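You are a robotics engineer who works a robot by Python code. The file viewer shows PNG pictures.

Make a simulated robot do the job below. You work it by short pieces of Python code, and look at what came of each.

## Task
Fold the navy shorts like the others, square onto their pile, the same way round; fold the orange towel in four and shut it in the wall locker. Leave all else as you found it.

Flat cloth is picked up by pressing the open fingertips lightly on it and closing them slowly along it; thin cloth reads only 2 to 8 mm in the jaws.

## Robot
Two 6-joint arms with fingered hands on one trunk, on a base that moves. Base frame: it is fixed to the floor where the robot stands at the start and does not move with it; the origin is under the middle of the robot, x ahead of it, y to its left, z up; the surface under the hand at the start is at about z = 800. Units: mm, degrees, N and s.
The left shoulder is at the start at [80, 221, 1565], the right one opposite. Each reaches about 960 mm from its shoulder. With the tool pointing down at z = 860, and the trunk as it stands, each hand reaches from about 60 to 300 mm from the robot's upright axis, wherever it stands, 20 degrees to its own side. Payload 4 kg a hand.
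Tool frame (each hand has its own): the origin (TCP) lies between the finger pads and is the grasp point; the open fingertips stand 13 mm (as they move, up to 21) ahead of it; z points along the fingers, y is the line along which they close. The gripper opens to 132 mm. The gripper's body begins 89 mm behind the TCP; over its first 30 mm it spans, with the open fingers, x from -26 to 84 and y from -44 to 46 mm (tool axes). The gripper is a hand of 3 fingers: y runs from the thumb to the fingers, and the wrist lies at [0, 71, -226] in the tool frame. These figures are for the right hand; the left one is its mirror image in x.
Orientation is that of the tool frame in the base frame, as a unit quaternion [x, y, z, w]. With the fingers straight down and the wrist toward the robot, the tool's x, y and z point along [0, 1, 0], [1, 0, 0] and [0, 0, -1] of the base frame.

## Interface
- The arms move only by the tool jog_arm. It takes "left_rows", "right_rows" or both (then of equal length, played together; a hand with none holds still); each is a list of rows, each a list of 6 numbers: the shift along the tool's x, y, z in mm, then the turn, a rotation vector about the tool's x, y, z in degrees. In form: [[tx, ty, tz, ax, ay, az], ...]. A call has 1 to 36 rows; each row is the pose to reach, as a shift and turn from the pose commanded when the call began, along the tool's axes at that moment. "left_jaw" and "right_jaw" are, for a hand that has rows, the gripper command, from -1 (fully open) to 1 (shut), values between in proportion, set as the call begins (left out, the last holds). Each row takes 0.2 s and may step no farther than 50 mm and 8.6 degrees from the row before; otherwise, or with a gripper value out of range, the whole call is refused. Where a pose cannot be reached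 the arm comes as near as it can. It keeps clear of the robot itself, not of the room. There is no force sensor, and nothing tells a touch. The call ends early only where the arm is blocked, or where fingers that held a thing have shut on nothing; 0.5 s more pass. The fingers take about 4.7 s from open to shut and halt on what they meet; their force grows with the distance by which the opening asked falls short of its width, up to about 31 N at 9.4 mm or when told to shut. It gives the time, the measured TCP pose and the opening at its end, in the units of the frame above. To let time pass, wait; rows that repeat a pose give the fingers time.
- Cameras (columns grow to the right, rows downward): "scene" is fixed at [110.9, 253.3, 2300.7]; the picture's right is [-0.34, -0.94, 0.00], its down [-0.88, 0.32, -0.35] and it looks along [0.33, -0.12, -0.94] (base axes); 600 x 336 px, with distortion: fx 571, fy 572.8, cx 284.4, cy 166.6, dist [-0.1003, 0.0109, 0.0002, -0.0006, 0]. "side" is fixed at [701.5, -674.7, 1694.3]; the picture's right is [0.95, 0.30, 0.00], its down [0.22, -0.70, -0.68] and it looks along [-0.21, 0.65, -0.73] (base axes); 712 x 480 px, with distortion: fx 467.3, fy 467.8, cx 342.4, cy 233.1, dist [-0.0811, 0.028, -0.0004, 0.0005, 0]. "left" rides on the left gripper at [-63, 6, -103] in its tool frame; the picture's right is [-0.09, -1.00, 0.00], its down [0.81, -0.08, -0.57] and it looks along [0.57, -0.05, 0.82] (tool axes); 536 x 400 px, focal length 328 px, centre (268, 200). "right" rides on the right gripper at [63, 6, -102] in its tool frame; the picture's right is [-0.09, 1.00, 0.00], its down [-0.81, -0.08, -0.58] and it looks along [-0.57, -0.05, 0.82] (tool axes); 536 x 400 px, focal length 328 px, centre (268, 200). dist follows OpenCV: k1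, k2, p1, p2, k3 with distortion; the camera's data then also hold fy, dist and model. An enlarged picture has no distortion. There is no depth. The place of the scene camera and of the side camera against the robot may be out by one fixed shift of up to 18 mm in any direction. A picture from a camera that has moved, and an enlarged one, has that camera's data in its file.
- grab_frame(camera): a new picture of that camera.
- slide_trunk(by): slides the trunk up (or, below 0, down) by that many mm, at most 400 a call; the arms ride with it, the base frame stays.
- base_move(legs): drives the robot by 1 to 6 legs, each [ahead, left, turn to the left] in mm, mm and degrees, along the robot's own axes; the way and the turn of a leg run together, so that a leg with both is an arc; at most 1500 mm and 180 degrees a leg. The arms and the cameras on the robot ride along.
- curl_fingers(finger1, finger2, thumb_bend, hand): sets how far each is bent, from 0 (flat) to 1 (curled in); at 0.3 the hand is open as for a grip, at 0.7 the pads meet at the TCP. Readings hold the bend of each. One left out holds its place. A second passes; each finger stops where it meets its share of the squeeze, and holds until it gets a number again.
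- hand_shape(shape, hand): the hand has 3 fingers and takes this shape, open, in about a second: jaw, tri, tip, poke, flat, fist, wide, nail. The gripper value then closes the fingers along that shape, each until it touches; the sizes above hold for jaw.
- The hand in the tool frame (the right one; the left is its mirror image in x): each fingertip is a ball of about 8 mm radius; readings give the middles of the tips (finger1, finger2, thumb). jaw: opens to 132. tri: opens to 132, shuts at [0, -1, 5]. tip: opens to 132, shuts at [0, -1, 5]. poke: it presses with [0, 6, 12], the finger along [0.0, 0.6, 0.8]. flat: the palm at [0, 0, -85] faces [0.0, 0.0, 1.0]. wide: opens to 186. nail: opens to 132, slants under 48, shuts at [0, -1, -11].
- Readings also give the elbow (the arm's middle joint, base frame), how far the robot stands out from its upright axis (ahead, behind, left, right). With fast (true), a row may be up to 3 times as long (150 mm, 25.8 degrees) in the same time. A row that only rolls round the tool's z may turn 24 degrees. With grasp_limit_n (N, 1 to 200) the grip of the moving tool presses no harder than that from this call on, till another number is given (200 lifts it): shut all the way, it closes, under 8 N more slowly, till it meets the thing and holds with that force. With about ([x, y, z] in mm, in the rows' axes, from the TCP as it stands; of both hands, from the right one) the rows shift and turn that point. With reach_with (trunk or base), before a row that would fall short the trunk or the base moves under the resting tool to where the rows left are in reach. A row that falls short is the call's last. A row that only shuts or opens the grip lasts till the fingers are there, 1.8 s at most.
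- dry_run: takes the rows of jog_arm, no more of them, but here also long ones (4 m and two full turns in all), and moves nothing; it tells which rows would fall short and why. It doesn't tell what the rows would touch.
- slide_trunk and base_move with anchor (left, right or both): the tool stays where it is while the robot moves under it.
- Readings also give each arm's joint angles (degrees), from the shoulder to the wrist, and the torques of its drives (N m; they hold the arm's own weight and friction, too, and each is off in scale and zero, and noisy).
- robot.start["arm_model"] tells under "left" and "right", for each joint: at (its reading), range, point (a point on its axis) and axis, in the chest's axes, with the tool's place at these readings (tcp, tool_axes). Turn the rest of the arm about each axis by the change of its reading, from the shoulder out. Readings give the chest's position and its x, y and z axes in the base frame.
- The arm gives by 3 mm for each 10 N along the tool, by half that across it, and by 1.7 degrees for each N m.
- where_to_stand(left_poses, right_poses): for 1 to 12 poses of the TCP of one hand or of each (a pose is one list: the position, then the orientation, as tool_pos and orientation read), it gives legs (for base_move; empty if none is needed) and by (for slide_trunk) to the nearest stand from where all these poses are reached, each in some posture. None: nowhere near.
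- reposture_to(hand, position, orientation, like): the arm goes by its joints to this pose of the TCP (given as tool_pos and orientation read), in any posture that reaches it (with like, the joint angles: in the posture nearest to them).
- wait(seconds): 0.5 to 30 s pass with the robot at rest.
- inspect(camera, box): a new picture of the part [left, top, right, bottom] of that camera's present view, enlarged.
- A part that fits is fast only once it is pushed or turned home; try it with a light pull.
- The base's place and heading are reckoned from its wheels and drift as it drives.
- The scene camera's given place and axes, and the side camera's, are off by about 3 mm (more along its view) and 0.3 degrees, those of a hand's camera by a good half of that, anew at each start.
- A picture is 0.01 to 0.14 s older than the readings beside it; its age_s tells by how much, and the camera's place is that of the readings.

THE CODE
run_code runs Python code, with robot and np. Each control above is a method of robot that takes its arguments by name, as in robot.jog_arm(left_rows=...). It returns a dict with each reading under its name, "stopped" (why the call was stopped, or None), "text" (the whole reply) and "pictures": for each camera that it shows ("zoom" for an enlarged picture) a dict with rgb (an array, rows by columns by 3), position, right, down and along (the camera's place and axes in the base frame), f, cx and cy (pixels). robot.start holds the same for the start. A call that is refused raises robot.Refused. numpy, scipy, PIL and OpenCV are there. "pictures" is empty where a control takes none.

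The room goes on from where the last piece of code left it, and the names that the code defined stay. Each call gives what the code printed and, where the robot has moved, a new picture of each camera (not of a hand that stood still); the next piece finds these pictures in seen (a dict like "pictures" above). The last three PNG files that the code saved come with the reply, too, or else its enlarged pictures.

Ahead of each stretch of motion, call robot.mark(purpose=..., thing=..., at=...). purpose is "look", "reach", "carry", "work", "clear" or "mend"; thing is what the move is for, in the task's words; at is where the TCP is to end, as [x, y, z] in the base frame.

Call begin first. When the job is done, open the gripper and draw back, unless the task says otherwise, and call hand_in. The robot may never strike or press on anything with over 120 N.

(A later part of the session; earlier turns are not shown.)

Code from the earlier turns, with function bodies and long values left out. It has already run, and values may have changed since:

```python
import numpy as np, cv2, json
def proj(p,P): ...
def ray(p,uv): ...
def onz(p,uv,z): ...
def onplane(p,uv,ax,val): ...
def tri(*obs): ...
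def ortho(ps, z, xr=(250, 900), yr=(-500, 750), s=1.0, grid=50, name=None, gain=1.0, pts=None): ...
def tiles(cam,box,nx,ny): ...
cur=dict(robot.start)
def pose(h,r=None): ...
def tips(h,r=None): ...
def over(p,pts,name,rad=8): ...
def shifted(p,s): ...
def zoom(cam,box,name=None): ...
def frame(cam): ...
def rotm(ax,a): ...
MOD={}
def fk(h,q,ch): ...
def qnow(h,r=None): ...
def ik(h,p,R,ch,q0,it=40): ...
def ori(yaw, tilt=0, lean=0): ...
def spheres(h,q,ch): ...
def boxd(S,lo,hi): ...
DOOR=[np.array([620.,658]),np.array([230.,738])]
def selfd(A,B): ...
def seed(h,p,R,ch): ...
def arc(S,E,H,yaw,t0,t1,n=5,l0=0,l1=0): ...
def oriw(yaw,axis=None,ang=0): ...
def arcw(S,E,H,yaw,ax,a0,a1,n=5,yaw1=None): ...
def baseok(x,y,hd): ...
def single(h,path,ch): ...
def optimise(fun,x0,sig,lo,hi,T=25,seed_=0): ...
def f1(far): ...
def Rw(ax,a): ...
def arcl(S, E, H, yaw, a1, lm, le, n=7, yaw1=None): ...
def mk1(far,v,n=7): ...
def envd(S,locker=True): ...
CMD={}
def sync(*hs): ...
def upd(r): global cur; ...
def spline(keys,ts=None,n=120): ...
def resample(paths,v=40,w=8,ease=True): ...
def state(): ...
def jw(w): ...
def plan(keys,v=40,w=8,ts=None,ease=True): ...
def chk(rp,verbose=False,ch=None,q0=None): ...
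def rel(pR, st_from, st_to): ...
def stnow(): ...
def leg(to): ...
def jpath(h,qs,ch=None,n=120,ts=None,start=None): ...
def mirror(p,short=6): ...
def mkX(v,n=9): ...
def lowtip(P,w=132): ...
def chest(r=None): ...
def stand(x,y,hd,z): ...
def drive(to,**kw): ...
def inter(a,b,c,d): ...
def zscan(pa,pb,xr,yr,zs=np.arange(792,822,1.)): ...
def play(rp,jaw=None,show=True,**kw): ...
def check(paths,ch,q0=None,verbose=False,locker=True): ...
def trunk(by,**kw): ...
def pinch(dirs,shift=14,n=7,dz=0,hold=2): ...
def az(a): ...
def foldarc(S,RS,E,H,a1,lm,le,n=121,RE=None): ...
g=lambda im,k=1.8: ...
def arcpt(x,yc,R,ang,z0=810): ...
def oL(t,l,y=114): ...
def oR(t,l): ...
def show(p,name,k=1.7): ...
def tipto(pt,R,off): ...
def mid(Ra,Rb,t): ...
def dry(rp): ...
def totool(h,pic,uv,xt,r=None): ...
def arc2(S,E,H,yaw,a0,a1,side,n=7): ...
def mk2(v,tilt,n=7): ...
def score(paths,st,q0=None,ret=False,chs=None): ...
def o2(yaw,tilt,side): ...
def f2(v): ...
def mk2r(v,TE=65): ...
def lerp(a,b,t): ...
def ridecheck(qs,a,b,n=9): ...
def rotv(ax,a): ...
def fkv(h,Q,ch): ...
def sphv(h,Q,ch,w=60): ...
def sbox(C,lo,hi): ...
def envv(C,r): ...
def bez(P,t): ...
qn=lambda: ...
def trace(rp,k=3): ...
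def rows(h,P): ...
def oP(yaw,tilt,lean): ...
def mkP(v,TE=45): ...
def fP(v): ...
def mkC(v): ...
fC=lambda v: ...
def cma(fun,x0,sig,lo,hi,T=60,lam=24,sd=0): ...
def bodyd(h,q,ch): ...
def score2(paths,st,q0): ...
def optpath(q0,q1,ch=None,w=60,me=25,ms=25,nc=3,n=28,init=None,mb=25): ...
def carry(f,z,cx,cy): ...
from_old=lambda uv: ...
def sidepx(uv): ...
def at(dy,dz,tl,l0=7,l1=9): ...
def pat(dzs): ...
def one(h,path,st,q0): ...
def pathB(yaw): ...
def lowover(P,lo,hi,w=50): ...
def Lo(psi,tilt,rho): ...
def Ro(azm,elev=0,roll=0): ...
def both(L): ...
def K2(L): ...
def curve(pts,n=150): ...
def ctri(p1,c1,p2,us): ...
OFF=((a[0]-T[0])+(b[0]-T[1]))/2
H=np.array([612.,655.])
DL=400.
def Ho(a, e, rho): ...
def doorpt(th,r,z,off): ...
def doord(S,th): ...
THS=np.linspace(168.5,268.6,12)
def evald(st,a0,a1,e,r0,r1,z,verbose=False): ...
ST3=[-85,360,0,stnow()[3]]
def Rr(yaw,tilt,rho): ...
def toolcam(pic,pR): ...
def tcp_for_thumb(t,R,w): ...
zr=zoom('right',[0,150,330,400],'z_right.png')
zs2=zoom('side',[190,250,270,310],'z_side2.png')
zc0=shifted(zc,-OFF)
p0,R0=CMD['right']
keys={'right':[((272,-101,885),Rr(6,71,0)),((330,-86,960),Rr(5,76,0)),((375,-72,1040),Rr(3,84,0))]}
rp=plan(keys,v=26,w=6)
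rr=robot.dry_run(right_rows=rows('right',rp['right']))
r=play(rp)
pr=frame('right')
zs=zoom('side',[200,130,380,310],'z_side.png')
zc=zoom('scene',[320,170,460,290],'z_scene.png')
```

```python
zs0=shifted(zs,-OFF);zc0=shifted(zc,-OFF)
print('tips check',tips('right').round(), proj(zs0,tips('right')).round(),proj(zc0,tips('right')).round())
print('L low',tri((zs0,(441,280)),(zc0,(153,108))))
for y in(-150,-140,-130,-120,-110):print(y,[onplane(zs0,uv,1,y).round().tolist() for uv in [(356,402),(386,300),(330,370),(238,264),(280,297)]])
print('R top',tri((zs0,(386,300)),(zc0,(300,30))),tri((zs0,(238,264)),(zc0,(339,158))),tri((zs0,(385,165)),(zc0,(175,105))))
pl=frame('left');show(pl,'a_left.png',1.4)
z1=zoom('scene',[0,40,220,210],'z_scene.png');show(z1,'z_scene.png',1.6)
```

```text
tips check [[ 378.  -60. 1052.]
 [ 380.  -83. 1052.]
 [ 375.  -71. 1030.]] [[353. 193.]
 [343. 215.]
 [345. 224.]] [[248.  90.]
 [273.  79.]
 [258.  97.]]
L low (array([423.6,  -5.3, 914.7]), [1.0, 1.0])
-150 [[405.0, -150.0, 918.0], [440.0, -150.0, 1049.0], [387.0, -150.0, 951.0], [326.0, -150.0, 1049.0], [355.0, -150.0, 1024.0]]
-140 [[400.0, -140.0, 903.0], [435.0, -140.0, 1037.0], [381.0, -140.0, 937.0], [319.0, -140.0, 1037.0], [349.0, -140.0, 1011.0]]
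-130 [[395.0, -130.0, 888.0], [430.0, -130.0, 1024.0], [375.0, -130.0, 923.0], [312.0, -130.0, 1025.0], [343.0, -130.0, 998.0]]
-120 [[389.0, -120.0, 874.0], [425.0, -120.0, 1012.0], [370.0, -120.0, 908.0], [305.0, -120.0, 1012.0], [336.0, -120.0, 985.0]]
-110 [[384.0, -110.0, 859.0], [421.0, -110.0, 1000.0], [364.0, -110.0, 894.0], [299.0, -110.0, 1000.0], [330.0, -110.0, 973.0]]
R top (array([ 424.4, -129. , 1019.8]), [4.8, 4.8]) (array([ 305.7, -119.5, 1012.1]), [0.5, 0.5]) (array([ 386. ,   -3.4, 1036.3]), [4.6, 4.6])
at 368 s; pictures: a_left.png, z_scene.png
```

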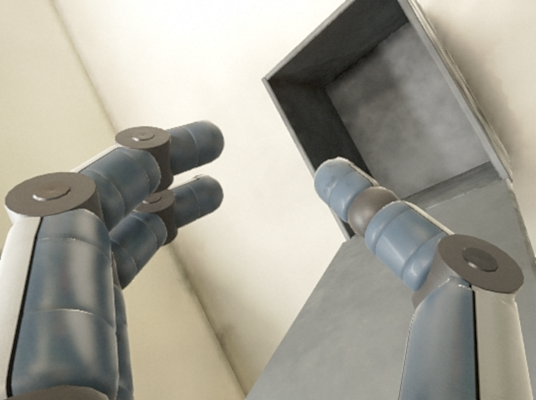

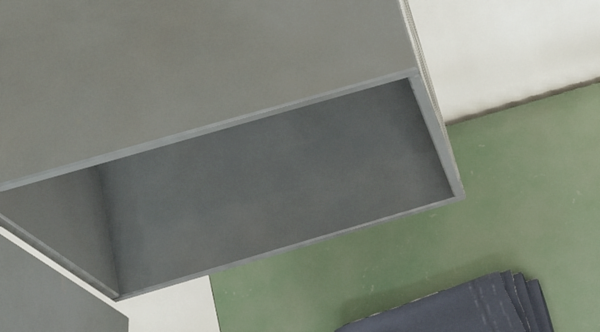

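```python
FL,CE=1169,1439
def lockd(S,off=(0,0,0)):
    S=S-np.r_[off,0]
    return min((boxd(S,[612,263,1439],[920,673,1457]),'top'),(boxd(S,[612,263,1152],[920,673,1169]),'floor'),(boxd(S,[610,263,1152],[920,279,1457]),'R'),(boxd(S,[618,657,1152],[920,673,1457]),'L'),(boxd(S,[891,263,1152],[920,673,1457]),'back'))
ridecheck({h:qnow(h) for h in('left','right')},stnow(),ST3)
ch3=stand(*ST3);s0=rel(CMD['right'],ST3,stnow());print(s0[0].round())
Y=430
KI=[s0,((450,290,1215),Rr(6,93,0)),((545,415,1328),Rr(4,101,0)),((680,Y,1332),Rr(3,103,0)),((825,Y,1328),Rr(3,103,0))]
KL=[KI[-1],((818,Y,1305),Rr(2,99,0)),((790,Y,1280),Rr(0,89,0)),((755,Y,1246),Rr(-3,77,0)),((725,Y,1212),Rr(-5,66,0))]
q=qnow('right')
for K in (KI,KL):
    P=resample({'right':spline([(np.array(p,float),R) for p,R in K])},45,7)['right']
    for p,R in P:
        q,er=ik('right',p,R,ch3,q);S=spheres('right',q,ch3);d=lockd(S)
        print(p.round(),q.round(),round(er,1),round(d[0]),d[1],round(bodyd('right',q,ch3)),round(selfd(S,spheres('left',qnow('left'),ch3))),round(envd(S,False)[0]))
    print()
```

```text
[(161, 'door', 350), (136, 'door', 323), (113, 'door', 296), (94, 'door', 271), (81, 'door', 246), (74, 'door', 222), (75, 'door', 200), (85, 'door', 179), (101, 'door', 161)]
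[ 419.  182. 1040.]
[ 419.  191. 1060.] [-12. -26. 116.  -9. -46.  13.] 0.0 233 R 69 294 222
[ 423.  212. 1098.] [-17. -26. 121. -12. -50.  17.] 0.0 216 R 79 280 257
[ 429.  234. 1136.] [-21. -24. 125. -15. -55.  20.] 0.0 202 R 87 268 291
[ 437.  257. 1172.] [-25. -21. 128. -17. -59.  22.] 0.0 191 R 94 258 323
[ 447.  283. 1206.] [-29. -17. 130. -20. -64.  24.] 0.0 181 R 99 250 335
[ 459.  311. 1238.] [-33. -12. 130. -24. -68.  26.] 0.0 170 R 106 242 305
[ 475.  340. 1266.] [-36.  -6. 128. -27. -71.  27.] 0.0 160 R 115 230 273
[ 494.  370. 1293.] [-39.  -0. 125. -29. -74.  28.] 0.0 153 R 130 218 239
[ 518.  398. 1316.] [-40.   7. 120. -31. -75.  29.] 0.0 148 R 150 207 205
[ 554.  417. 1329.] [-40.  12. 113. -32. -73.  30.] 0.0 127 top 174 204 178
[ 597.  424. 1331.] [-37.  18. 105. -32. -68.  30.] 0.0 100 top 201 202 161
[ 641.  429. 1332.] [-35.  23.  97. -31. -65.  30.] 0.0 82 top 230 203 147
[ 685.  430. 1332.] [-32.  28.  89. -30. -61.  30.] 0.0 79 top 260 211 137
[ 728.  430. 1332.] [-30.  34.  79. -29. -56.  30.] 0.0 79 top 290 225 134
[ 772.  430. 1330.] [-28.  40.  67. -29. -50.  31.] 0.0 56 top 322 245 142
[ 810.  430. 1329.] [-26.  47.  55. -30. -45.  33.] 0.1 38 top 350 264 124
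[ 825.  430. 1328.] [-25.  50.  48. -31. -42.  35.] 0.0 34 top 363 270 109

[ 820.  430. 1309.] [-26.  50.  48. -30. -44.  35.] 0.0 41 top 360 268 115
[ 802.  430. 1290.] [-27.  48.  54. -26. -54.  32.] 0.1 37 top 351 261 133
[ 784.  430. 1275.] [-28.  46.  57. -23. -63.  31.] 0.0 33 top 344 256 141
[ 765.  430. 1256.] [-29.  46.  60. -20. -71.  31.] 0.0 33 top 340 251 133
[ 746.  430. 1237.] [-29.  45.  61. -18. -78.  32.] 0.0 33 top 337 248 127
[ 731.  430. 1219.] [-29.  45.  61. -15. -83.  33.] 0.0 30 floor 337 247 123
[ 725.  430. 1212.] [-29.  46.  61. -14. -85.  33.] 0.2 26 floor 337 246 122
at 368 s; pictures: none, as the robot has not moved
```

```python
ps=shifted(frame('side'),-OFF)
for n,uv in [('dark cab L',(283,145)),('dark cab R',(308,147)),('shelf',(207,93)),('shelf R',(275,103)),('grey unit',(160,92)),('grey unit R',(195,96))]:print(n,onz(ps,uv,0).round())
print('bucket lid',[onz(ps,(322,131),z).round().tolist() for z in(300,400)])
S=spheres('left',qnow('left'),ch3);print('left arm at ST3: max y',(S[:,1]+S[:,3]).max().round(),'min x',(S[:,0]-S[:,3]).min().round());print(S.round()[[6,9,12,13,14,15,16,17]])
z1=zoom('side',[120,0,520,270],'z_side.png')
```

```text
dark cab L [-352. 1410.    0.]
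dark cab R [-201. 1436.    0.]
shelf [-1099.  1814.     0.]
shelf R [-588. 1831.    0.]
grey unit [-1432.  1733.     0.]
grey unit R [-1161.  1755.     0.]
bucket lid [[-23.0, 1211.0, 300.0], [28.0, 1075.0, 400.0]]
left arm at ST3: max y 967.0 min x -119.0
[[  -2.  566. 1166.   80.]
 [ -38.  792. 1162.   48.]
 [ -57.  905. 1179.   62.]
 [  11.  896. 1165.   48.]
 [  39.  887. 1164.   48.]
 [  66.  878. 1163.   48.]
 [  59.  827. 1124.   24.]
 [ 112.  843. 1178.   42.]]
at 368 s; pictures: z_side.png
```

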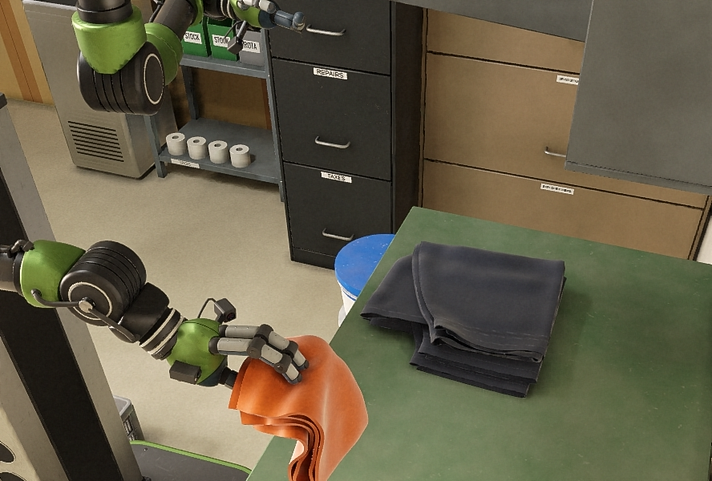

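```python
robot.mark(purpose='carry',thing='orange towel',at=[419,182,1040])
r=drive([-85,360,0])
zs=zoom('side',[240,60,420,200],'z_side.png')
zc=zoom('scene',[160,190,320,320],'z_scene.png')
pl=frame('left');show(pl,'a_left.png',1.4)
```

```text
[44.9, 255.2, -0.2] -> [-90.2, 368.4, -0.0] [-85.6, 374.9, 1544.6]
left [ 153.9  826.6 1195.3] err [0. 0. 0.] 0.0 w 35.8 q [  99.   -7.  106.   81. -108. -134.] tipz [1195.6 1213.4 1172.3] tq [0.22 6.79 7.18 1.07 0.32 0.13]
right [ 418.1  195.3 1040.5] err [0. 0. 0.] 0.0 w 16.4 q [ -8. -26. 113.  -5. -43.   8.] tipz [1043.9 1043.2 1021.3] tq [ 0.75  2.18  7.22 -0.15  1.   -0.18]
at 372 s; pictures: scene, right, left, side, z_side.png, z_scene.png, a_left.png
```

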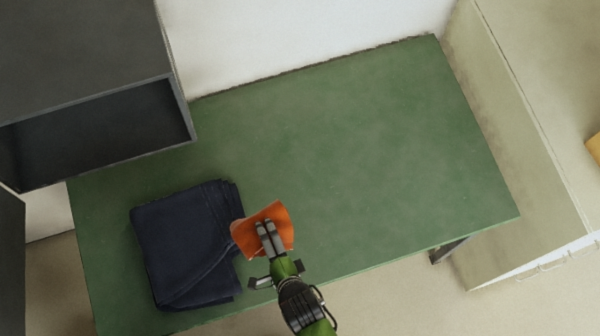

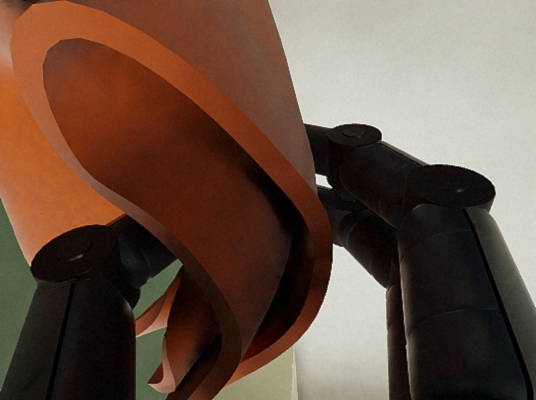

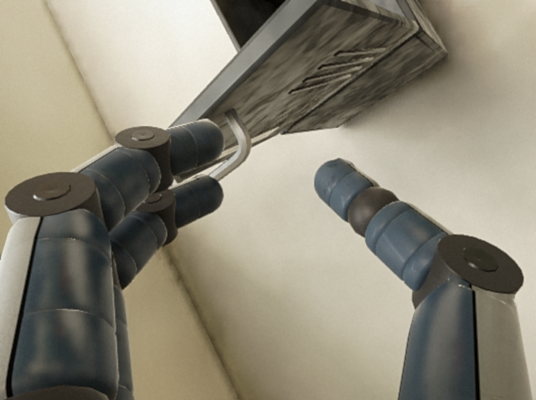

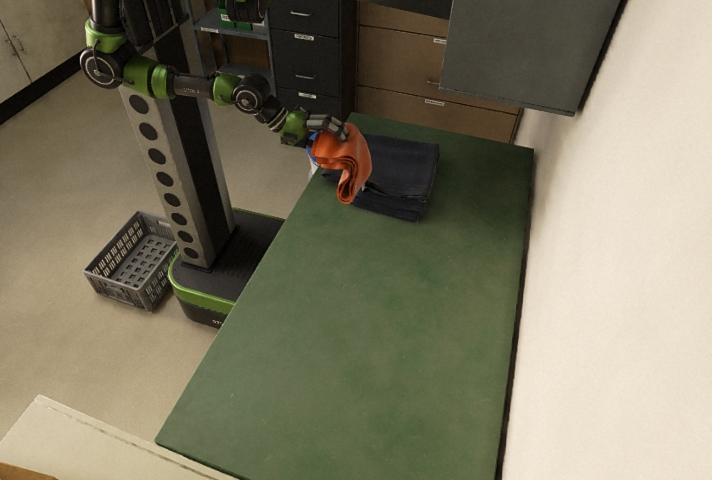

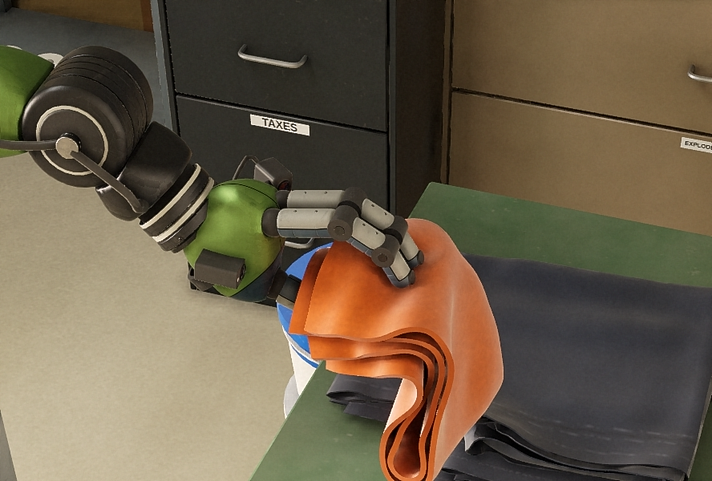

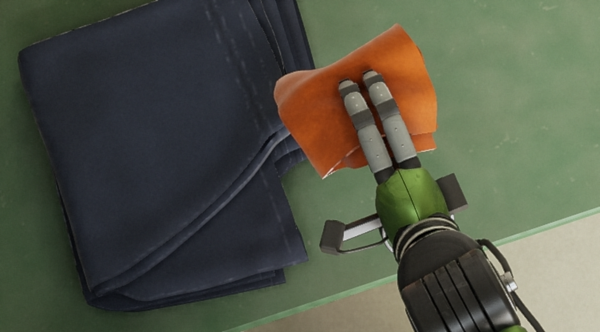

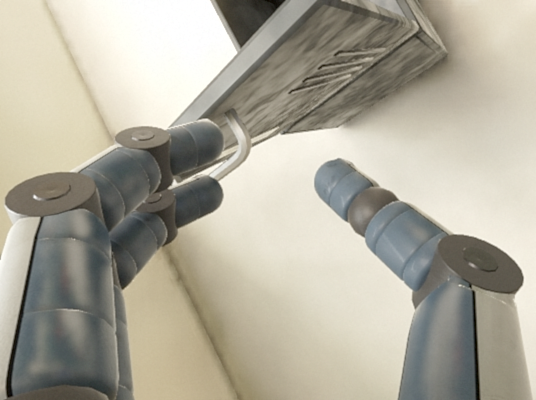

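```python
zs=zoom('side',[310,105,370,150]);zc=zoom('scene',[240,205,300,245])
zs0=shifted(zs,-OFF);zc0=shifted(zc,-OFF)
over(zs0,tips('right')[:2],'z_side.png');over(zc0,tips('right')[:2],'z_scene.png')
z1=zoom('scene',[0,40,220,210]);z10=shifted(z1,-OFF)
for n,uv,z in [('floor front R inner',(456,195),1169),('floor front L inner',(118,296),1169),('top R outer',(416,69),1457),('ceil R inner',(408,77),1439)]:print(n,onz(z10,uv,z).round())
z2=zoom('side',[420,0,640,150],'z_side2.png');show(z2,'z_side2.png',1.4)
```

```text
[ 421.7  207.2 1051.9] [444.9 288.2]
[ 423.   183.8 1051.2] [419.2 351.5]
[ 421.7  207.2 1051.9] [172.8 156.1]
[ 423.   183.8 1051.2] [253.5 123.9]
floor front R inner [ 613.  278. 1169.]
floor front L inner [ 622.  658. 1169.]
top R outer [ 607.  271. 1457.]
ceil R inner [ 613.  280. 1439.]
at 372 s; pictures: z_side.png, z_scene.png, z_side2.png
```

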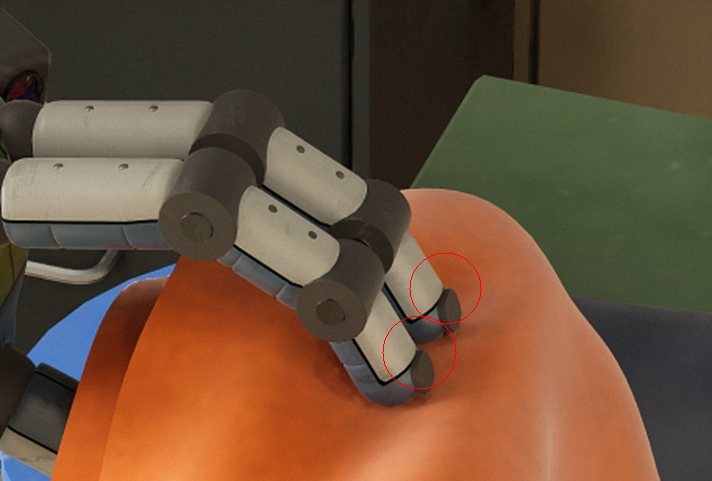

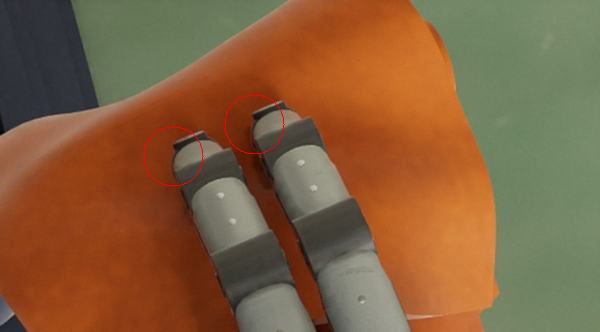

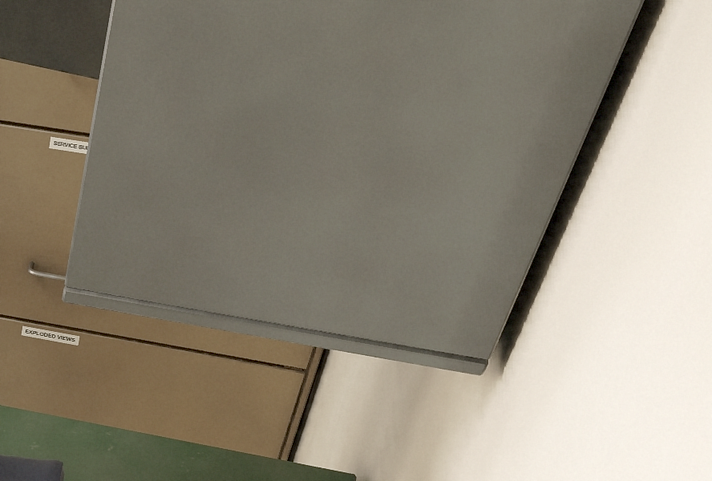

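```python
a=tri((zs0,(420,307)),(zc0,(197,163)));b=tri((zs0,(392,372)),(zc0,(279,131)));T=tips('right')
d=((a[0]-T[0])+(b[0]-T[1]))/2;print(a,b,d)
OFF_old=OFF.copy();OFF=OFF+np.array([d[0],d[1],0]);LO=OFF_old-OFF;print('OFF',OFF,'locker shift',LO)
z20=shifted(z2,-OFF)
for y in(268,274):print([onplane(z20,uv,1,y-0.0).round().tolist() for uv in[(64,302),(64,288)]],[onplane(z20,uv,1,y-7).round().tolist() for uv in[(484,374),(488,360)]])
H=H+LO[:2];DOOR=[DOOR[0]+LO[:2],DOOR[1]+LO[:2]];print(H,DOOR)
Y=438;dx=LO[0]
KI=[((450,300,1215),Rr(6,93,0)),((540,422,1328),Rr(4,101,0)),((680,Y,1332),Rr(3,103,0)),((822+dx,Y,1330),Rr(3,103,0))]
rp=plan({'right':KI},v=40,w=6,ts=[0,0.3,0.55,0.77,1])
full={'right':rp['right'],'left':[CMD['left']]*len(rp['right'])}
c=check(full,chest(),{h:qnow(h) for h in full},locker=False);print({k:v for k,v in c.items() if k!='Q'})
for (p,R),q in zip(rp['right'],c['Q']):
    d_=lockd(spheres('right',q['right'],chest()),LO);print(p.round(),round(d_[0]),d_[1],end='; ')
print();print(robot.dry_run(right_rows=rows('right',rp['right']))['text'][:300])
```

```text
(array([ 418. ,  201.4, 1050.1]), [0.3, 0.3]) (array([ 419.1,  177.6, 1049.3]), [0.4, 0.4]) [-3.82433883 -6.00344384 -1.87773163]
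OFF [ 2.70619637 -8.10666027  5.19334532] locker shift [3.82433883 6.00344384 0.        ]
[[615.0, 268.0, 1162.0], [613.0, 268.0, 1173.0]] [[900.0, 261.0, 1162.0], [899.0, 261.0, 1173.0]]
[[614.0, 274.0, 1159.0], [613.0, 274.0, 1170.0]] [[902.0, 267.0, 1159.0], [900.0, 267.0, 1170.0]]
[615.82433883 661.00344384] [array([615.82433883, 661.00344384]), array([223.85445698, 740.75061761])]
{'err': 0.0, 'jm': 7, 'elbow': 49, 'sd': 207, 'ed': (108, 'wall')}
[ 418.  203. 1058.] 237 R; [ 421.  220. 1093.] 222 R; [ 427.  239. 1127.] 209 R; [ 434.  259. 1159.] 198 R; [ 442.  281. 1190.] 189 R; [ 452.  304. 1220.] 180 R; [ 463.  329. 1247.] 172 R; [ 477.  355. 1273.] 165 R; [ 494.  381. 1297.] 159 R; [ 515.  406. 1317.] 154 R; [ 547.  424. 1328.] 135 top; [ 585.  431. 1330.] 109 top; [ 624.  435. 1331.] 89 top; [ 662.  438. 1332.] 79 top; [ 701.  438. 1332.] 79 top; [ 740.  438. 1332.] 79 top; [ 779.  438. 1331.] 53 top; [ 812.  438. 1330.] 36 top; [ 826.  438. 1330.] 32 top; 
every row is in reach
right fingertips at the last pose, as now bent (base frame): [[825.0, 448.0, 1343.0], [827.0, 424.0, 1342.0], [829.0, 436.0, 1320.0]]
at 372 s; pictures: scene, side
```

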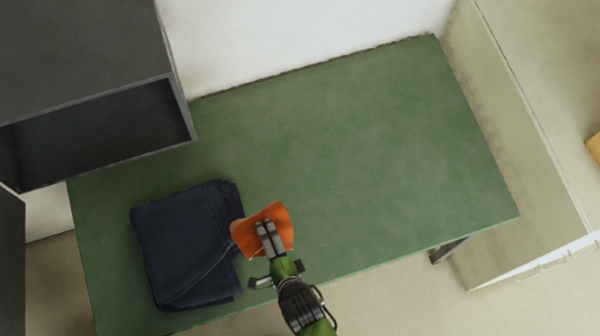

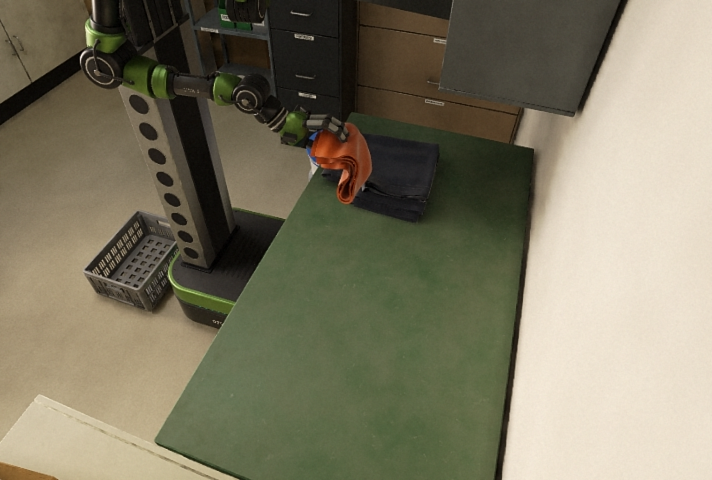

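```python
KI=[((445,295,1210),Rr(6,94,0)),((520,430,1338),Rr(3,103,0))]
rp=plan({'right':KI},v=44,w=6,ts=[0,0.5,1])
c=chk(rp)
rr=robot.dry_run(right_rows=rows('right',rp['right']));print(rr['text'][:30])
if 'every row is in reach' in rr['text']:
    robot.mark(purpose='carry',thing='orange towel',at=[729,438,1212])
    r=play(rp)
    zs=zoom('side',[330,0,490,110],'z_side.png')
    zc=zoom('scene',[20,110,200,270],'z_scene.png')
    pr=frame('right');show(pr,'a_right.png',1.6)
```

```text
rows 11 {'err': 0.0, 'jm': 7, 'elbow': 106, 'sd': 198, 'ed': (112, 'locker')}
every row is in reach
right fi
left [ 154.4  825.6 1195.4] err [ 0.5 -1.   0.1] 0.2 w 35.8 q [  99.   -7.  106.   81. -108. -134.] tipz [1195.7 1213.5 1172.4] tq [0.   6.78 5.81 1.04 0.33 0.16]
right [ 520.2  428.7 1337.9] err [ 0.2 -1.3 -0.1] 0.2 w 16.4 q [-42.   9. 118. -36. -74.  32.] tipz [1342.4 1341.9 1320.7] tq [ 1.05 12.74  6.59 -0.48  1.01 -0.26]
at 375 s; pictures: scene, right, side, z_side.png, z_scene.png, a_right.png
```

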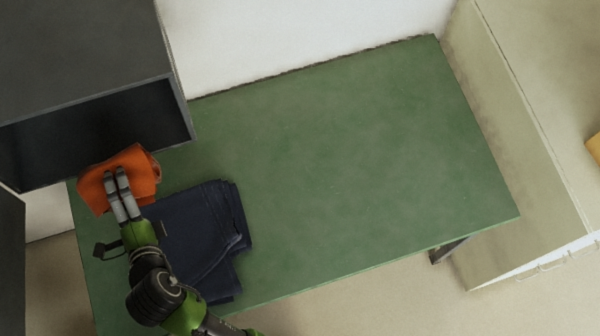

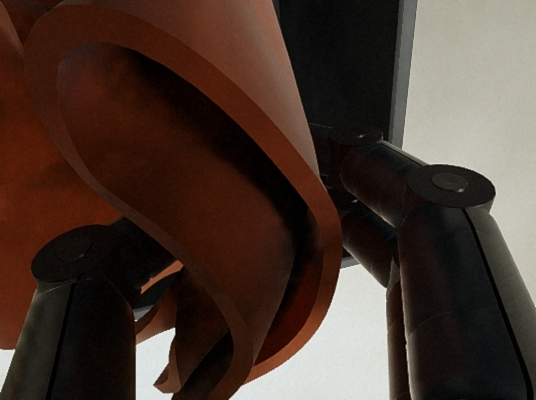

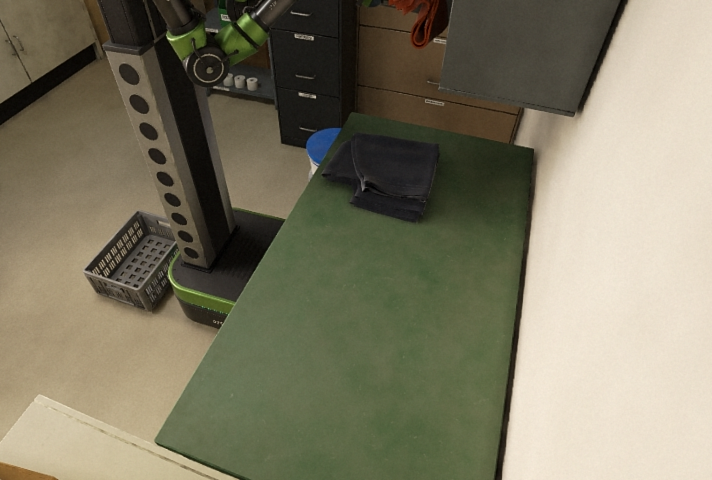

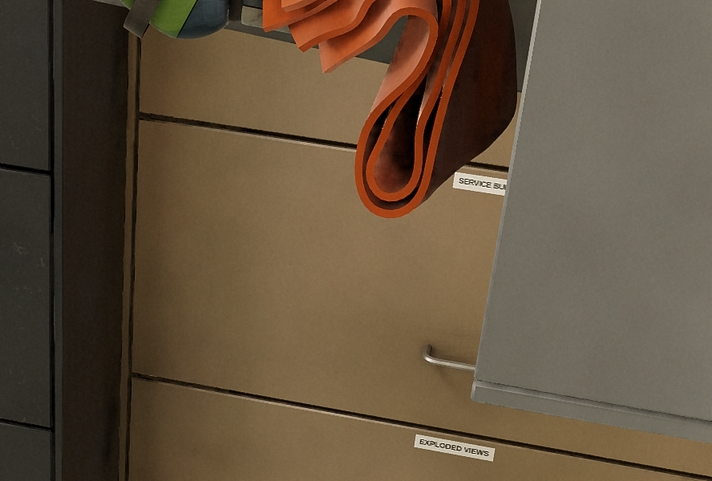

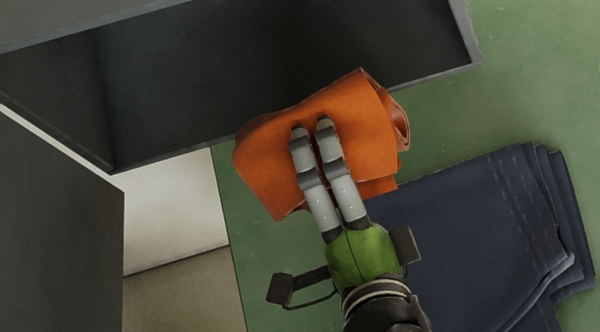

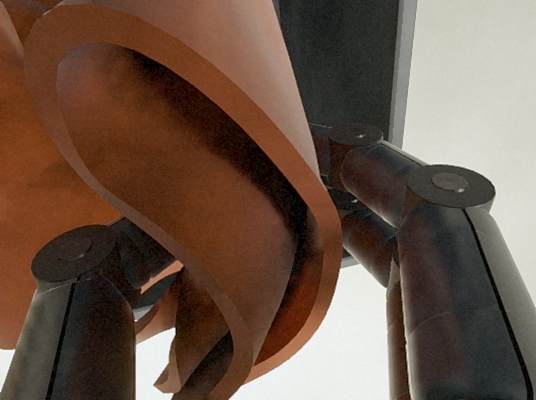

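```python
zs0=shifted(zs,-OFF);zc0=shifted(zc,-OFF)
print('tips',proj(zc0,tips('right')[:2]).round())
print('R low',tri((zs0,(388,217)),(zc0,(409,135))))
for y in(365,375):print(y,[onplane(zs0,uv,1,y).round().tolist() for uv in[(388,217),(356,175),(425,195),(472,5)]])
for y in(495,505):print(y,[onplane(zs0,uv,1,y).round().tolist() for uv in[(470,160),(505,130),(515,80)]])
print('top fwd',onz(zc0,(361,68),1320).round(),onz(zc0,(270,113),1330).round(),onz(zc0,(235,140),1320).round())
# locker front right edge, floor
print('front R bottom',tri((zs0,(472,400)),(zc0,(482,64))))
print('floor',[onz(zc0,uv,1169).round().tolist() for uv in[(472,63),(115,170)]])
print('ceil R by hand cam',onplane(pr,(390,140),0,616).round(),onplane(pr,(400,3),0,618).round(),onplane(pr,(414,3),0,618).round(),onplane(pr,(350,259),0,615).round())
```

```text
tips [[299. 132.]
 [327. 122.]]
R low (array([ 544.9,  366.7, 1205.7]), [0.2, 0.2])
365 [[545.0, 365.0, 1207.0], [525.0, 365.0, 1227.0], [564.0, 365.0, 1221.0], [574.0, 365.0, 1319.0]]
375 [[544.0, 375.0, 1202.0], [524.0, 375.0, 1222.0], [562.0, 375.0, 1217.0], [573.0, 375.0, 1315.0]]
495 [[571.0, 495.0, 1186.0], [588.0, 495.0, 1206.0], [589.0, 495.0, 1235.0]]
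505 [[570.0, 505.0, 1182.0], [587.0, 505.0, 1202.0], [588.0, 505.0, 1231.0]]
top fwd [ 575.  379. 1320.] [ 555.  465. 1330.] [ 545.  503. 1320.]
front R bottom (array([ 614.3,  276.6, 1158.4]), [1.1, 1.1])
floor [[615.0, 286.0, 1169.0], [624.0, 662.0, 1169.0]]
ceil R by hand cam [ 616.  389. 1445.] [ 618.  474. 1444.] [ 618.  473. 1453.] [ 615.  283. 1417.]
at 375 s; pictures: none, as the robot has not moved
```

```python
Y=438
KI=[((680,Y,1338),Rr(3,104,0)),((836,Y,1331),Rr(2,105,0))]
A=plan({'right':KI},v=32,w=6)['right']
KL=[KI[-1],((832,Y,1305),Rr(1,103,0)),((800,Y,1279),Rr(-1,93,0)),((762,Y,1246),Rr(-3,80,0)),((729,Y,1214),Rr(-5,67,0))]
B=resample({'right':spline([(np.array(p,float),R) for p,R in KL],[0,0.16,0.43,0.73,1])},15,3.6)['right']
rp={'right':A+B}
full={'right':rp['right'],'left':[CMD['left']]*len(rp['right'])}
c=check(full,chest(),{h:qnow(h) for h in full},locker=False);print(len(A),len(B),{k:v for k,v in c.items() if k!='Q'})
dm=999
for (p,R),q in zip(rp['right'],c['Q']):
    d_=lockd(spheres('right',q['right'],chest()),LO);dm=min(dm,d_[0]);print(p.round(),round(d_[0]),d_[1],end='; ')
rr=robot.dry_run(right_rows=rows('right',rp['right']));print();print(rr['text'][:300])
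if 'every row is in reach' in rr['text'] and dm>18:
    r=play(rp)
    zc=zoom('scene',[0,70,200,230],'z_scene.png');show(zc,'z_scene.png',1.7)
    pr=frame('right');show(pr,'a_right.png',1.9)
```

```text
12 14 {'err': 0.2, 'jm': 7, 'elbow': 40, 'sd': 201, 'ed': (97, 'wall')}
[ 535.  431. 1338.] 138 top; [ 564.  433. 1338.] 117 top; [ 594.  435. 1338.] 98 top; [ 623.  437. 1338.] 84 top; [ 653.  438. 1338.] 75 top; [ 682.  438. 1338.] 74 top; [ 712.  438. 1338.] 74 top; [ 742.  438. 1337.] 75 top; [ 771.  438. 1335.] 61 top; [ 801.  438. 1333.] 46 top; [ 826.  438. 1332.] 39 top; [ 836.  438. 1331.] 37 top; [ 836.  438. 1324.] 43 top; [ 833.  438. 1310.] 53 top; [ 827.  438. 1298.] 56 top; [ 816.  438. 1289.] 54 top; [ 805.  438. 1282.] 50 top; [ 795.  438. 1275.] 47 top; [ 785.  438. 1266.] 46 top; [ 775.  438. 1257.] 45 top; [ 765.  438. 1249.] 44 top; [ 756.  438. 1240.] 42 floor; [ 747.  438. 1232.] 37 floor; [ 739.  438. 1224.] 33 floor; [ 732.  438. 1217.] 28 floor; [ 729.  438. 1214.] 26 floor; 
every row is in reach
right fingertips at the last pose, as now bent (base frame): [[738.0, 448.0, 1224.0], [735.0, 424.0, 1224.0], [726.0, 437.0, 1205.0]]
left [ 154.2  825.5 1195.5] err [ 0.3 -1.1  0.2] 0.2 w 35.8 q [  99.   -8.  106.   81. -108. -134.] tipz [1195.8 1213.6 1172.5] tq [-0.04  6.69  6.77  1.07  0.36  0.22]
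right [ 728.9  436.4 1214.2] err [-0.1 -1.6  0.2] 0.2 w 16.0 q [-28.  44.  63. -14. -84.  32.] tipz [1215.3 1214.7 1194.5] tq [ 1.15 23.59  6.23 -0.23  0.48 -0.27]
at 381 s; pictures: scene, right, side, z_scene.png, a_right.png
```

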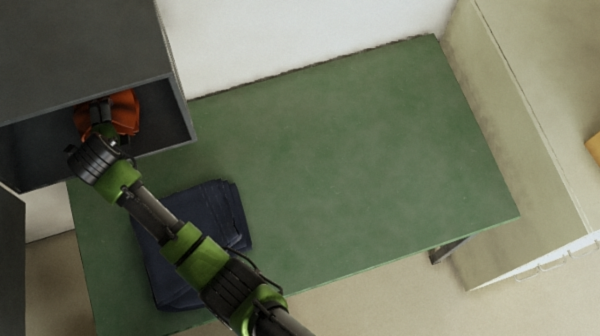

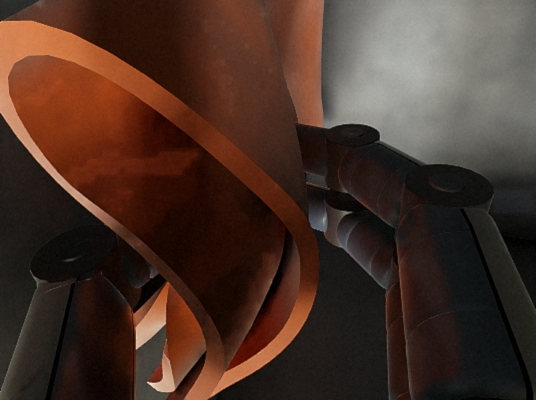

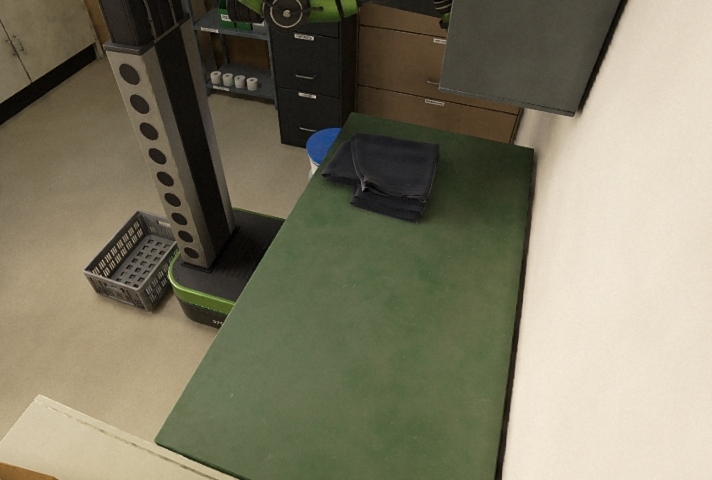

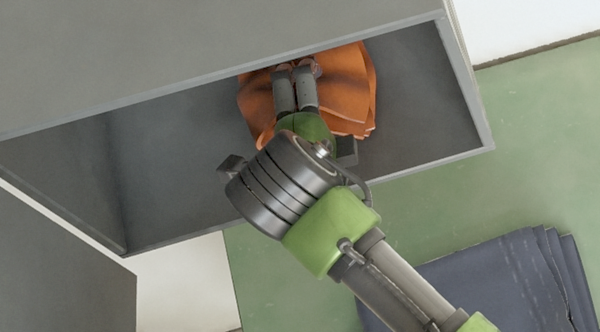

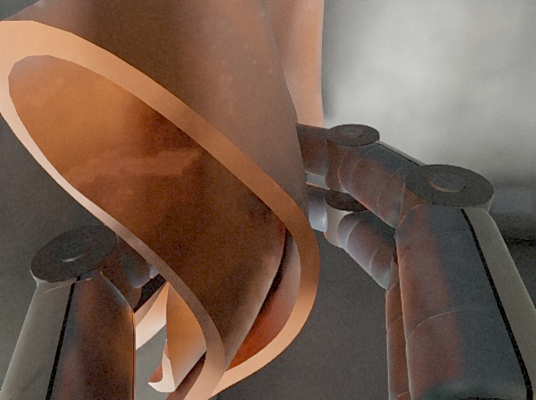

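```python
R1=Rr(-5,67,0);p0=CMD['right'][0]
A=[(np.array([p0[0]-3*min(i/18,1),Y,p0[2]+(1250-p0[2])*min(i/15,1)**0.95]),R1) for i in range(1,19)]
def thumbz(z,tilt,w=120):return z+8+(w/2+9)*np.sin(np.radians(tilt))+5*np.cos(np.radians(tilt))
KB=[A[-1],((698,Y,thumbz(1177,61)),Rr(-4,61,0)),((660,Y,thumbz(1177,55)),Rr(-2,55,0)),((610,Y-4,thumbz(1180,55)),Rr(6,55,0)),((548,420,1275),Rr(24,62,0))]
B=resample({'right':spline([(np.array(p,float),R) for p,R in KB],[0,0.17,0.4,0.66,1])},20,5)['right']
full={'right':A+B,'left':[CMD['left']]*len(A+B)}
c=check(full,chest(),{h:qnow(h) for h in full},locker=False);print(len(A),len(B),{k:v for k,v in c.items() if k!='Q'})
dm=999
for (p,R),q in zip(A+B,c['Q']):
    d_=lockd(spheres('right',q['right'],chest()),LO+[0,0,3]);dm=min(dm,d_[0]);print(p.round(),round(d_[0]),d_[1],end='; ')
rr=robot.dry_run(right_rows=rows('right',A+B));print();print(rr['text'][:30],dm)
if 'every row is in reach' in rr['text'] and dm>12:
    robot.mark(purpose='clear',thing='orange towel',at=[548,420,1275])
    r=play({'right':A},jaw={'right':jw(120)})
    pr0=frame('right');show(pr0,'a_right0.png',1.9)
    if r['ok'] and cur['right_gripper_width']>100:
        r=play({'right':B})
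    zc=zoom('scene',[0,70,200,230],'z_scene.png');show(zc,'z_scene.png',1.7)
    pr=frame('right');show(pr,'a_right.png',1.9)
```

```text
18 11 {'err': 2.7, 'jm': 0, 'elbow': 62, 'sd': 226, 'ed': (116, 'door')}
[ 729.  438. 1217.] 26 floor; [ 729.  438. 1219.] 29 floor; [ 728.  438. 1222.] 31 floor; [ 728.  438. 1224.] 31 top; [ 728.  438. 1227.] 29 top; [ 728.  438. 1229.] 28 top; [ 728.  438. 1231.] 26 top; [ 728.  438. 1234.] 25 top; [ 728.  438. 1236.] 24 top; [ 727.  438. 1238.] 22 top; [ 727.  438. 1241.] 21 top; [ 727.  438. 1243.] 20 top; [ 727.  438. 1245.] 19 top; [ 727.  438. 1248.] 18 top; [ 726.  438. 1250.] 17 top; [ 726.  438. 1250.] 17 top; [ 726.  438. 1250.] 17 top; [ 726.  438. 1250.] 17 top; [ 716.  438. 1249.] 18 top; [ 696.  438. 1248.] 22 top; [ 676.  438. 1245.] 29 top; [ 656.  438. 1244.] 41 top; [ 636.  437. 1245.] 59 top; [ 617.  435. 1247.] 78 floor; [ 598.  432. 1250.] 88 floor; [ 581.  429. 1256.] 101 floor; [ 566.  425. 1263.] 115 floor; [ 553.  422. 1271.] 118 R; [ 548.  420. 1275.] 119 R; 
every row is in reach
right fi 16.89209535586484
left [ 154.1  825.6 1195.6] err [ 0.2 -1.   0.3] 0.2 w 35.8 q [  99.   -8.  106.   81. -108. -134.] tipz [1195.9 1213.7 1172.6] tq [0.19 6.24 6.74 1.08 0.32 0.1 ]
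right [ 725.6  436.5 1251.1] err [-0.4 -1.5  1.1] 0.4 w 119.3 q [-28.  46.  67. -14. -90.  31.] tipz [1303.7 1304.  1174.3] tq [ 1.2  21.98  6.05 -0.26  0.43 -0.26]
left [ 154.2  825.5 1195.6] err [ 0.3 -1.1  0.3] 0.2 w 35.8 q [  99.   -7.  106.   81. -108. -134.] tipz [1195.9 1213.7 1172.6] tq [-0.26  6.35  6.72  1.01  0.21  0.15]
right [ 547.7  418.  1274.7] err [-0.3 -2.  -0.3] 0.2 w 119.0 q [ -26.   24.  114.   -1. -115.    2.] tipz [1324.6 1324.8 1203.1] tq [ 0.74 16.33  5.05 -0.06  0.57 -0.21]
at 389 s; pictures: scene, right, side, a_right0.png, z_scene.png, a_right.png
```

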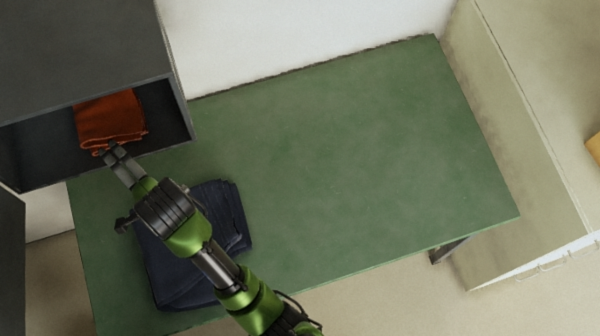

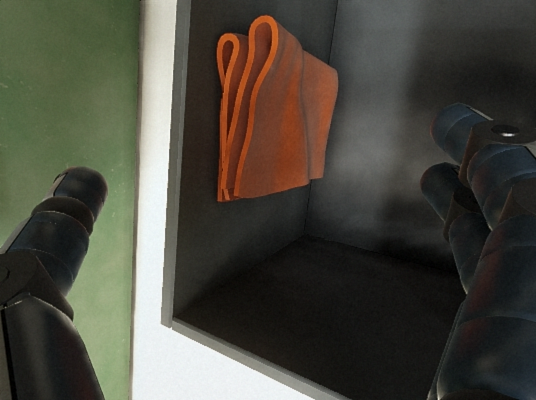

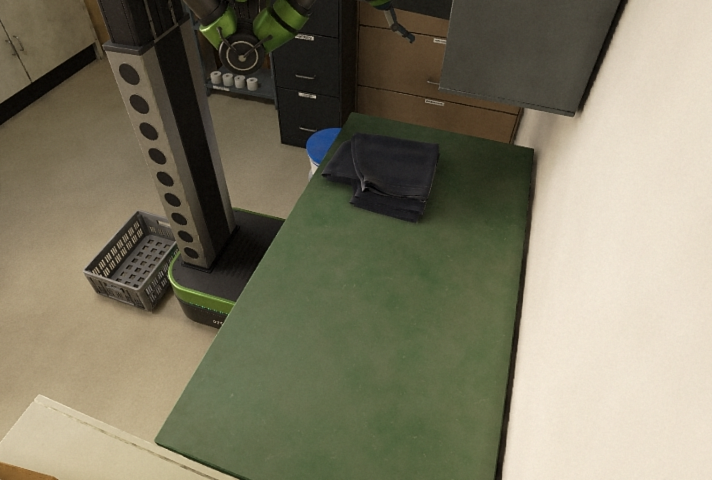

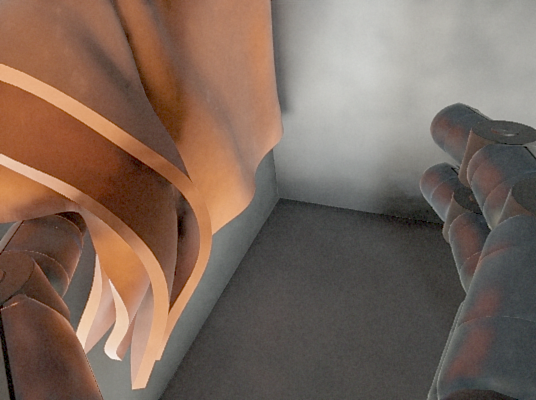

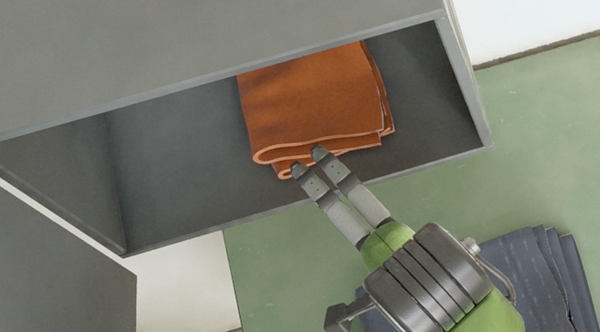

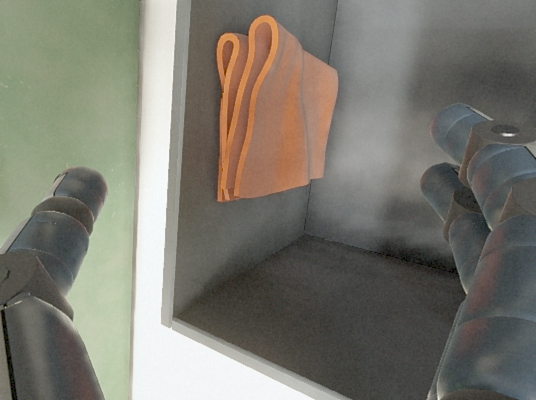

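```python
zr=zoom('right',[150,0,420,220],'z_right.png');show(zr,'z_right.png',1.7)
zc=zoom('scene',[60,80,170,175],'z_scene.png');show(zc,'z_scene.png',1.7)
zc0=shifted(zc,-OFF)
print('near ends',[onz(pr,uv,1176).round().tolist() for uv in[(219,200),(222,120),(219,55)]],'front edge',[onz(pr,uv,1172).round().tolist() for uv in[(173,317),(182,150),(190,10)]])
print('back floor line',[onz(pr,uv,1172).round().tolist() for uv in[(304,235),(335,30)]],'far end',[onz(pr,uv,1190).round().tolist() for uv in[(324,178),(338,75)]])
```

```text
near ends [[658.0, 371.0, 1176.0], [654.0, 435.0, 1176.0], [646.0, 480.0, 1176.0]] front edge [[614.0, 284.0, 1172.0], [616.0, 413.0, 1172.0], [618.0, 501.0, 1172.0]]
back floor line [[891.0, 276.0, 1172.0], [901.0, 563.0, 1172.0]] far end [[890.0, 367.0, 1190.0], [885.0, 505.0, 1190.0]]
at 389 s; pictures: z_right.png, z_scene.png
```

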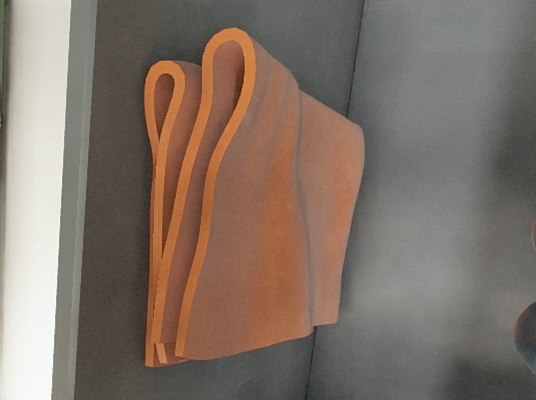

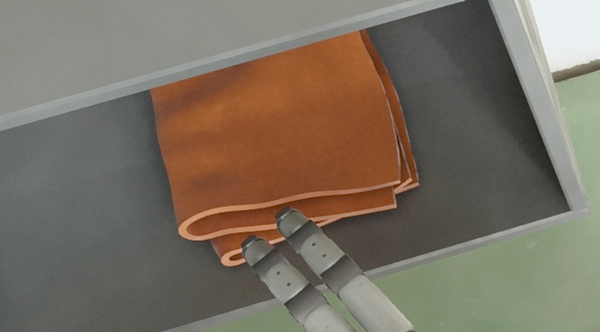

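```python
pl=frame('left');show(pl,'a_left.png',1.5)
zl=zoom('left',[130,0,460,240],'z_left.png');show(zl,'z_left.png',1.5)
zc=zoom('scene',[0,150,140,336],'z_scene.png');show(zc,'z_scene.png',1.7)
print(pl['position'],pl['right'],pl['down'],pl['along']);print(DL,THS,MOD['left']['rng'])
```

```text
[  57.1  843.2 1126.7] [ 0.5742  0.4434 -0.6883] [-0.2017  0.8914  0.4059] [ 0.7934 -0.0943  0.6013]
400.0 [168.5 177.6 186.7 195.8 204.9 214.  223.1 232.2 241.3 250.4 259.5 268.6] [[-107.  107.]
 [ -66.  124.]
 [  15.  147.]
 [-164.  164.]
 [-115.  115.]
 [-172.  172.]]
at 389 s; pictures: a_left.png, z_left.png, z_scene.png
```

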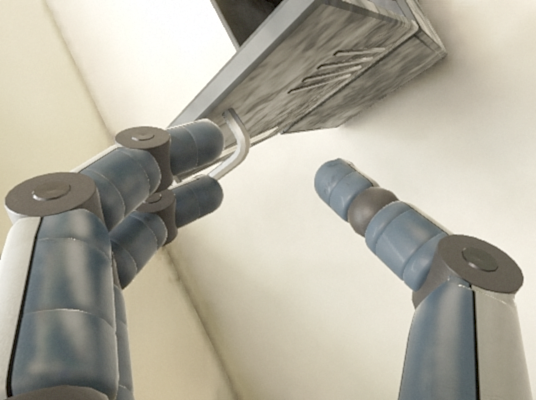

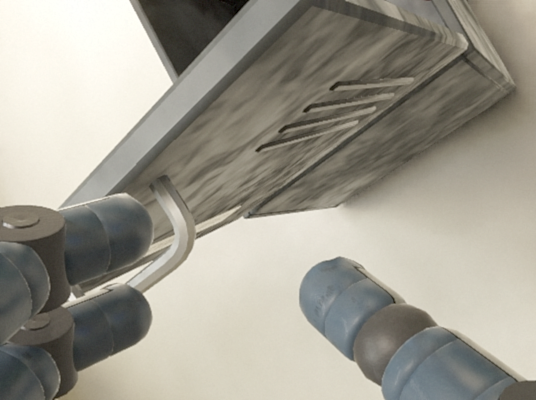

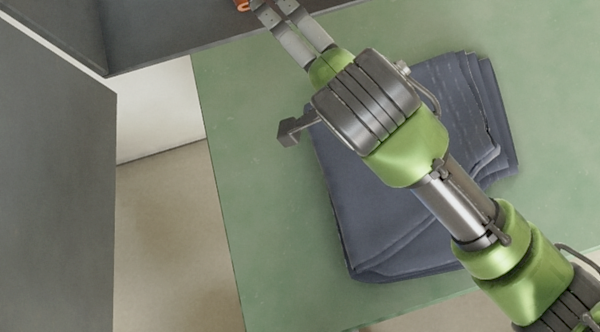

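```python
zc0=shifted(zc,-OFF)
a=onz(zc0,(117,93),1159);b=onz(zc0,(113,330),1159);print('inner bottom edge',a.round(),b.round(),np.degrees(np.arctan2(*(b-a)[[1,0]])))
u=(b-a)/np.linalg.norm(b-a);n=np.array([u[1],-u[0],0]);print(n)
def ondoor(p,uv,off):
    d=ray(p,uv);t=((a+off*n-p['position'])@n)/(d@n);X=p['position']+t*d;return X.round().tolist(),round((X-a)@u)
for off in(12,16,20):
    print(off,{k:ondoor(zl,uv,off) for k,uv in dict(freebot=(312,7),hingebot=(463,47),post=(158,181),post2=(77,293),ventA=(334,87),ventB=(413,79),ventC=(258,150)).items()})
print('inner free edge',ondoor(zl,(298,0),0),ondoor(zl,(60,208),0),'outer',ondoor(zl,(105,197),16))
for off in (40,50,60):print('bar',off,ondoor(zl,(183,238),off),ondoor(zl,(140,282),off))
print('H rel',((np.r_[H,0]-a)@u).round(),((np.r_[H,0]-a)@n).round())
```

```text
inner bottom edge [ 602.  661. 1159.] [ 332.  716. 1159.] 168.59347582681698
[0.19776896 0.98024866 0.        ]
12 {'freebot': ([229.0, 749.0, 1169.0], 383), 'hingebot': ([599.0, 674.0, 1164.0], 5), 'post': ([255.0, 744.0, 1274.0], 356), 'post2': ([333.0, 728.0, 1455.0], 276), 'ventA': ([358.0, 723.0, 1210.0], 251), 'ventB': ([563.0, 681.0, 1205.0], 42), 'ventC': ([357.0, 723.0, 1269.0], 252)}
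16 {'freebot': ([217.0, 755.0, 1166.0], 395), 'hingebot': ([562.0, 686.0, 1162.0], 44), 'post': ([242.0, 750.0, 1264.0], 370), 'post2': ([315.0, 736.0, 1432.0], 296), 'ventA': ([337.0, 731.0, 1204.0], 273), 'ventB': ([528.0, 693.0, 1200.0], 78), 'ventC': ([337.0, 731.0, 1259.0], 273)}
20 {'freebot': ([206.0, 762.0, 1163.0], 408), 'hingebot': ([525.0, 697.0, 1159.0], 82), 'post': ([228.0, 757.0, 1254.0], 385), 'post2': ([296.0, 744.0, 1410.0], 316), 'ventA': ([317.0, 739.0, 1199.0], 295), 'ventB': ([494.0, 704.0, 1195.0], 114), 'ventC': ([316.0, 739.0, 1249.0], 295)}
inner free edge ([248.0, 733.0, 1176.0], 361) ([219.0, 739.0, 1304.0], 391) outer ([207.0, 757.0, 1265.0], 406)
bar 40 ([266.0, 770.0, 1284.0], 350) ([303.0, 763.0, 1358.0], 313)
bar 50 ([198.0, 794.0, 1233.0], 422) ([222.0, 789.0, 1282.0], 397)
bar 60 ([129.0, 818.0, 1181.0], 494) ([142.0, 815.0, 1206.0], 482)
H rel -14.0 2.0
at 389 s; pictures: none, as the robot has not moved
```

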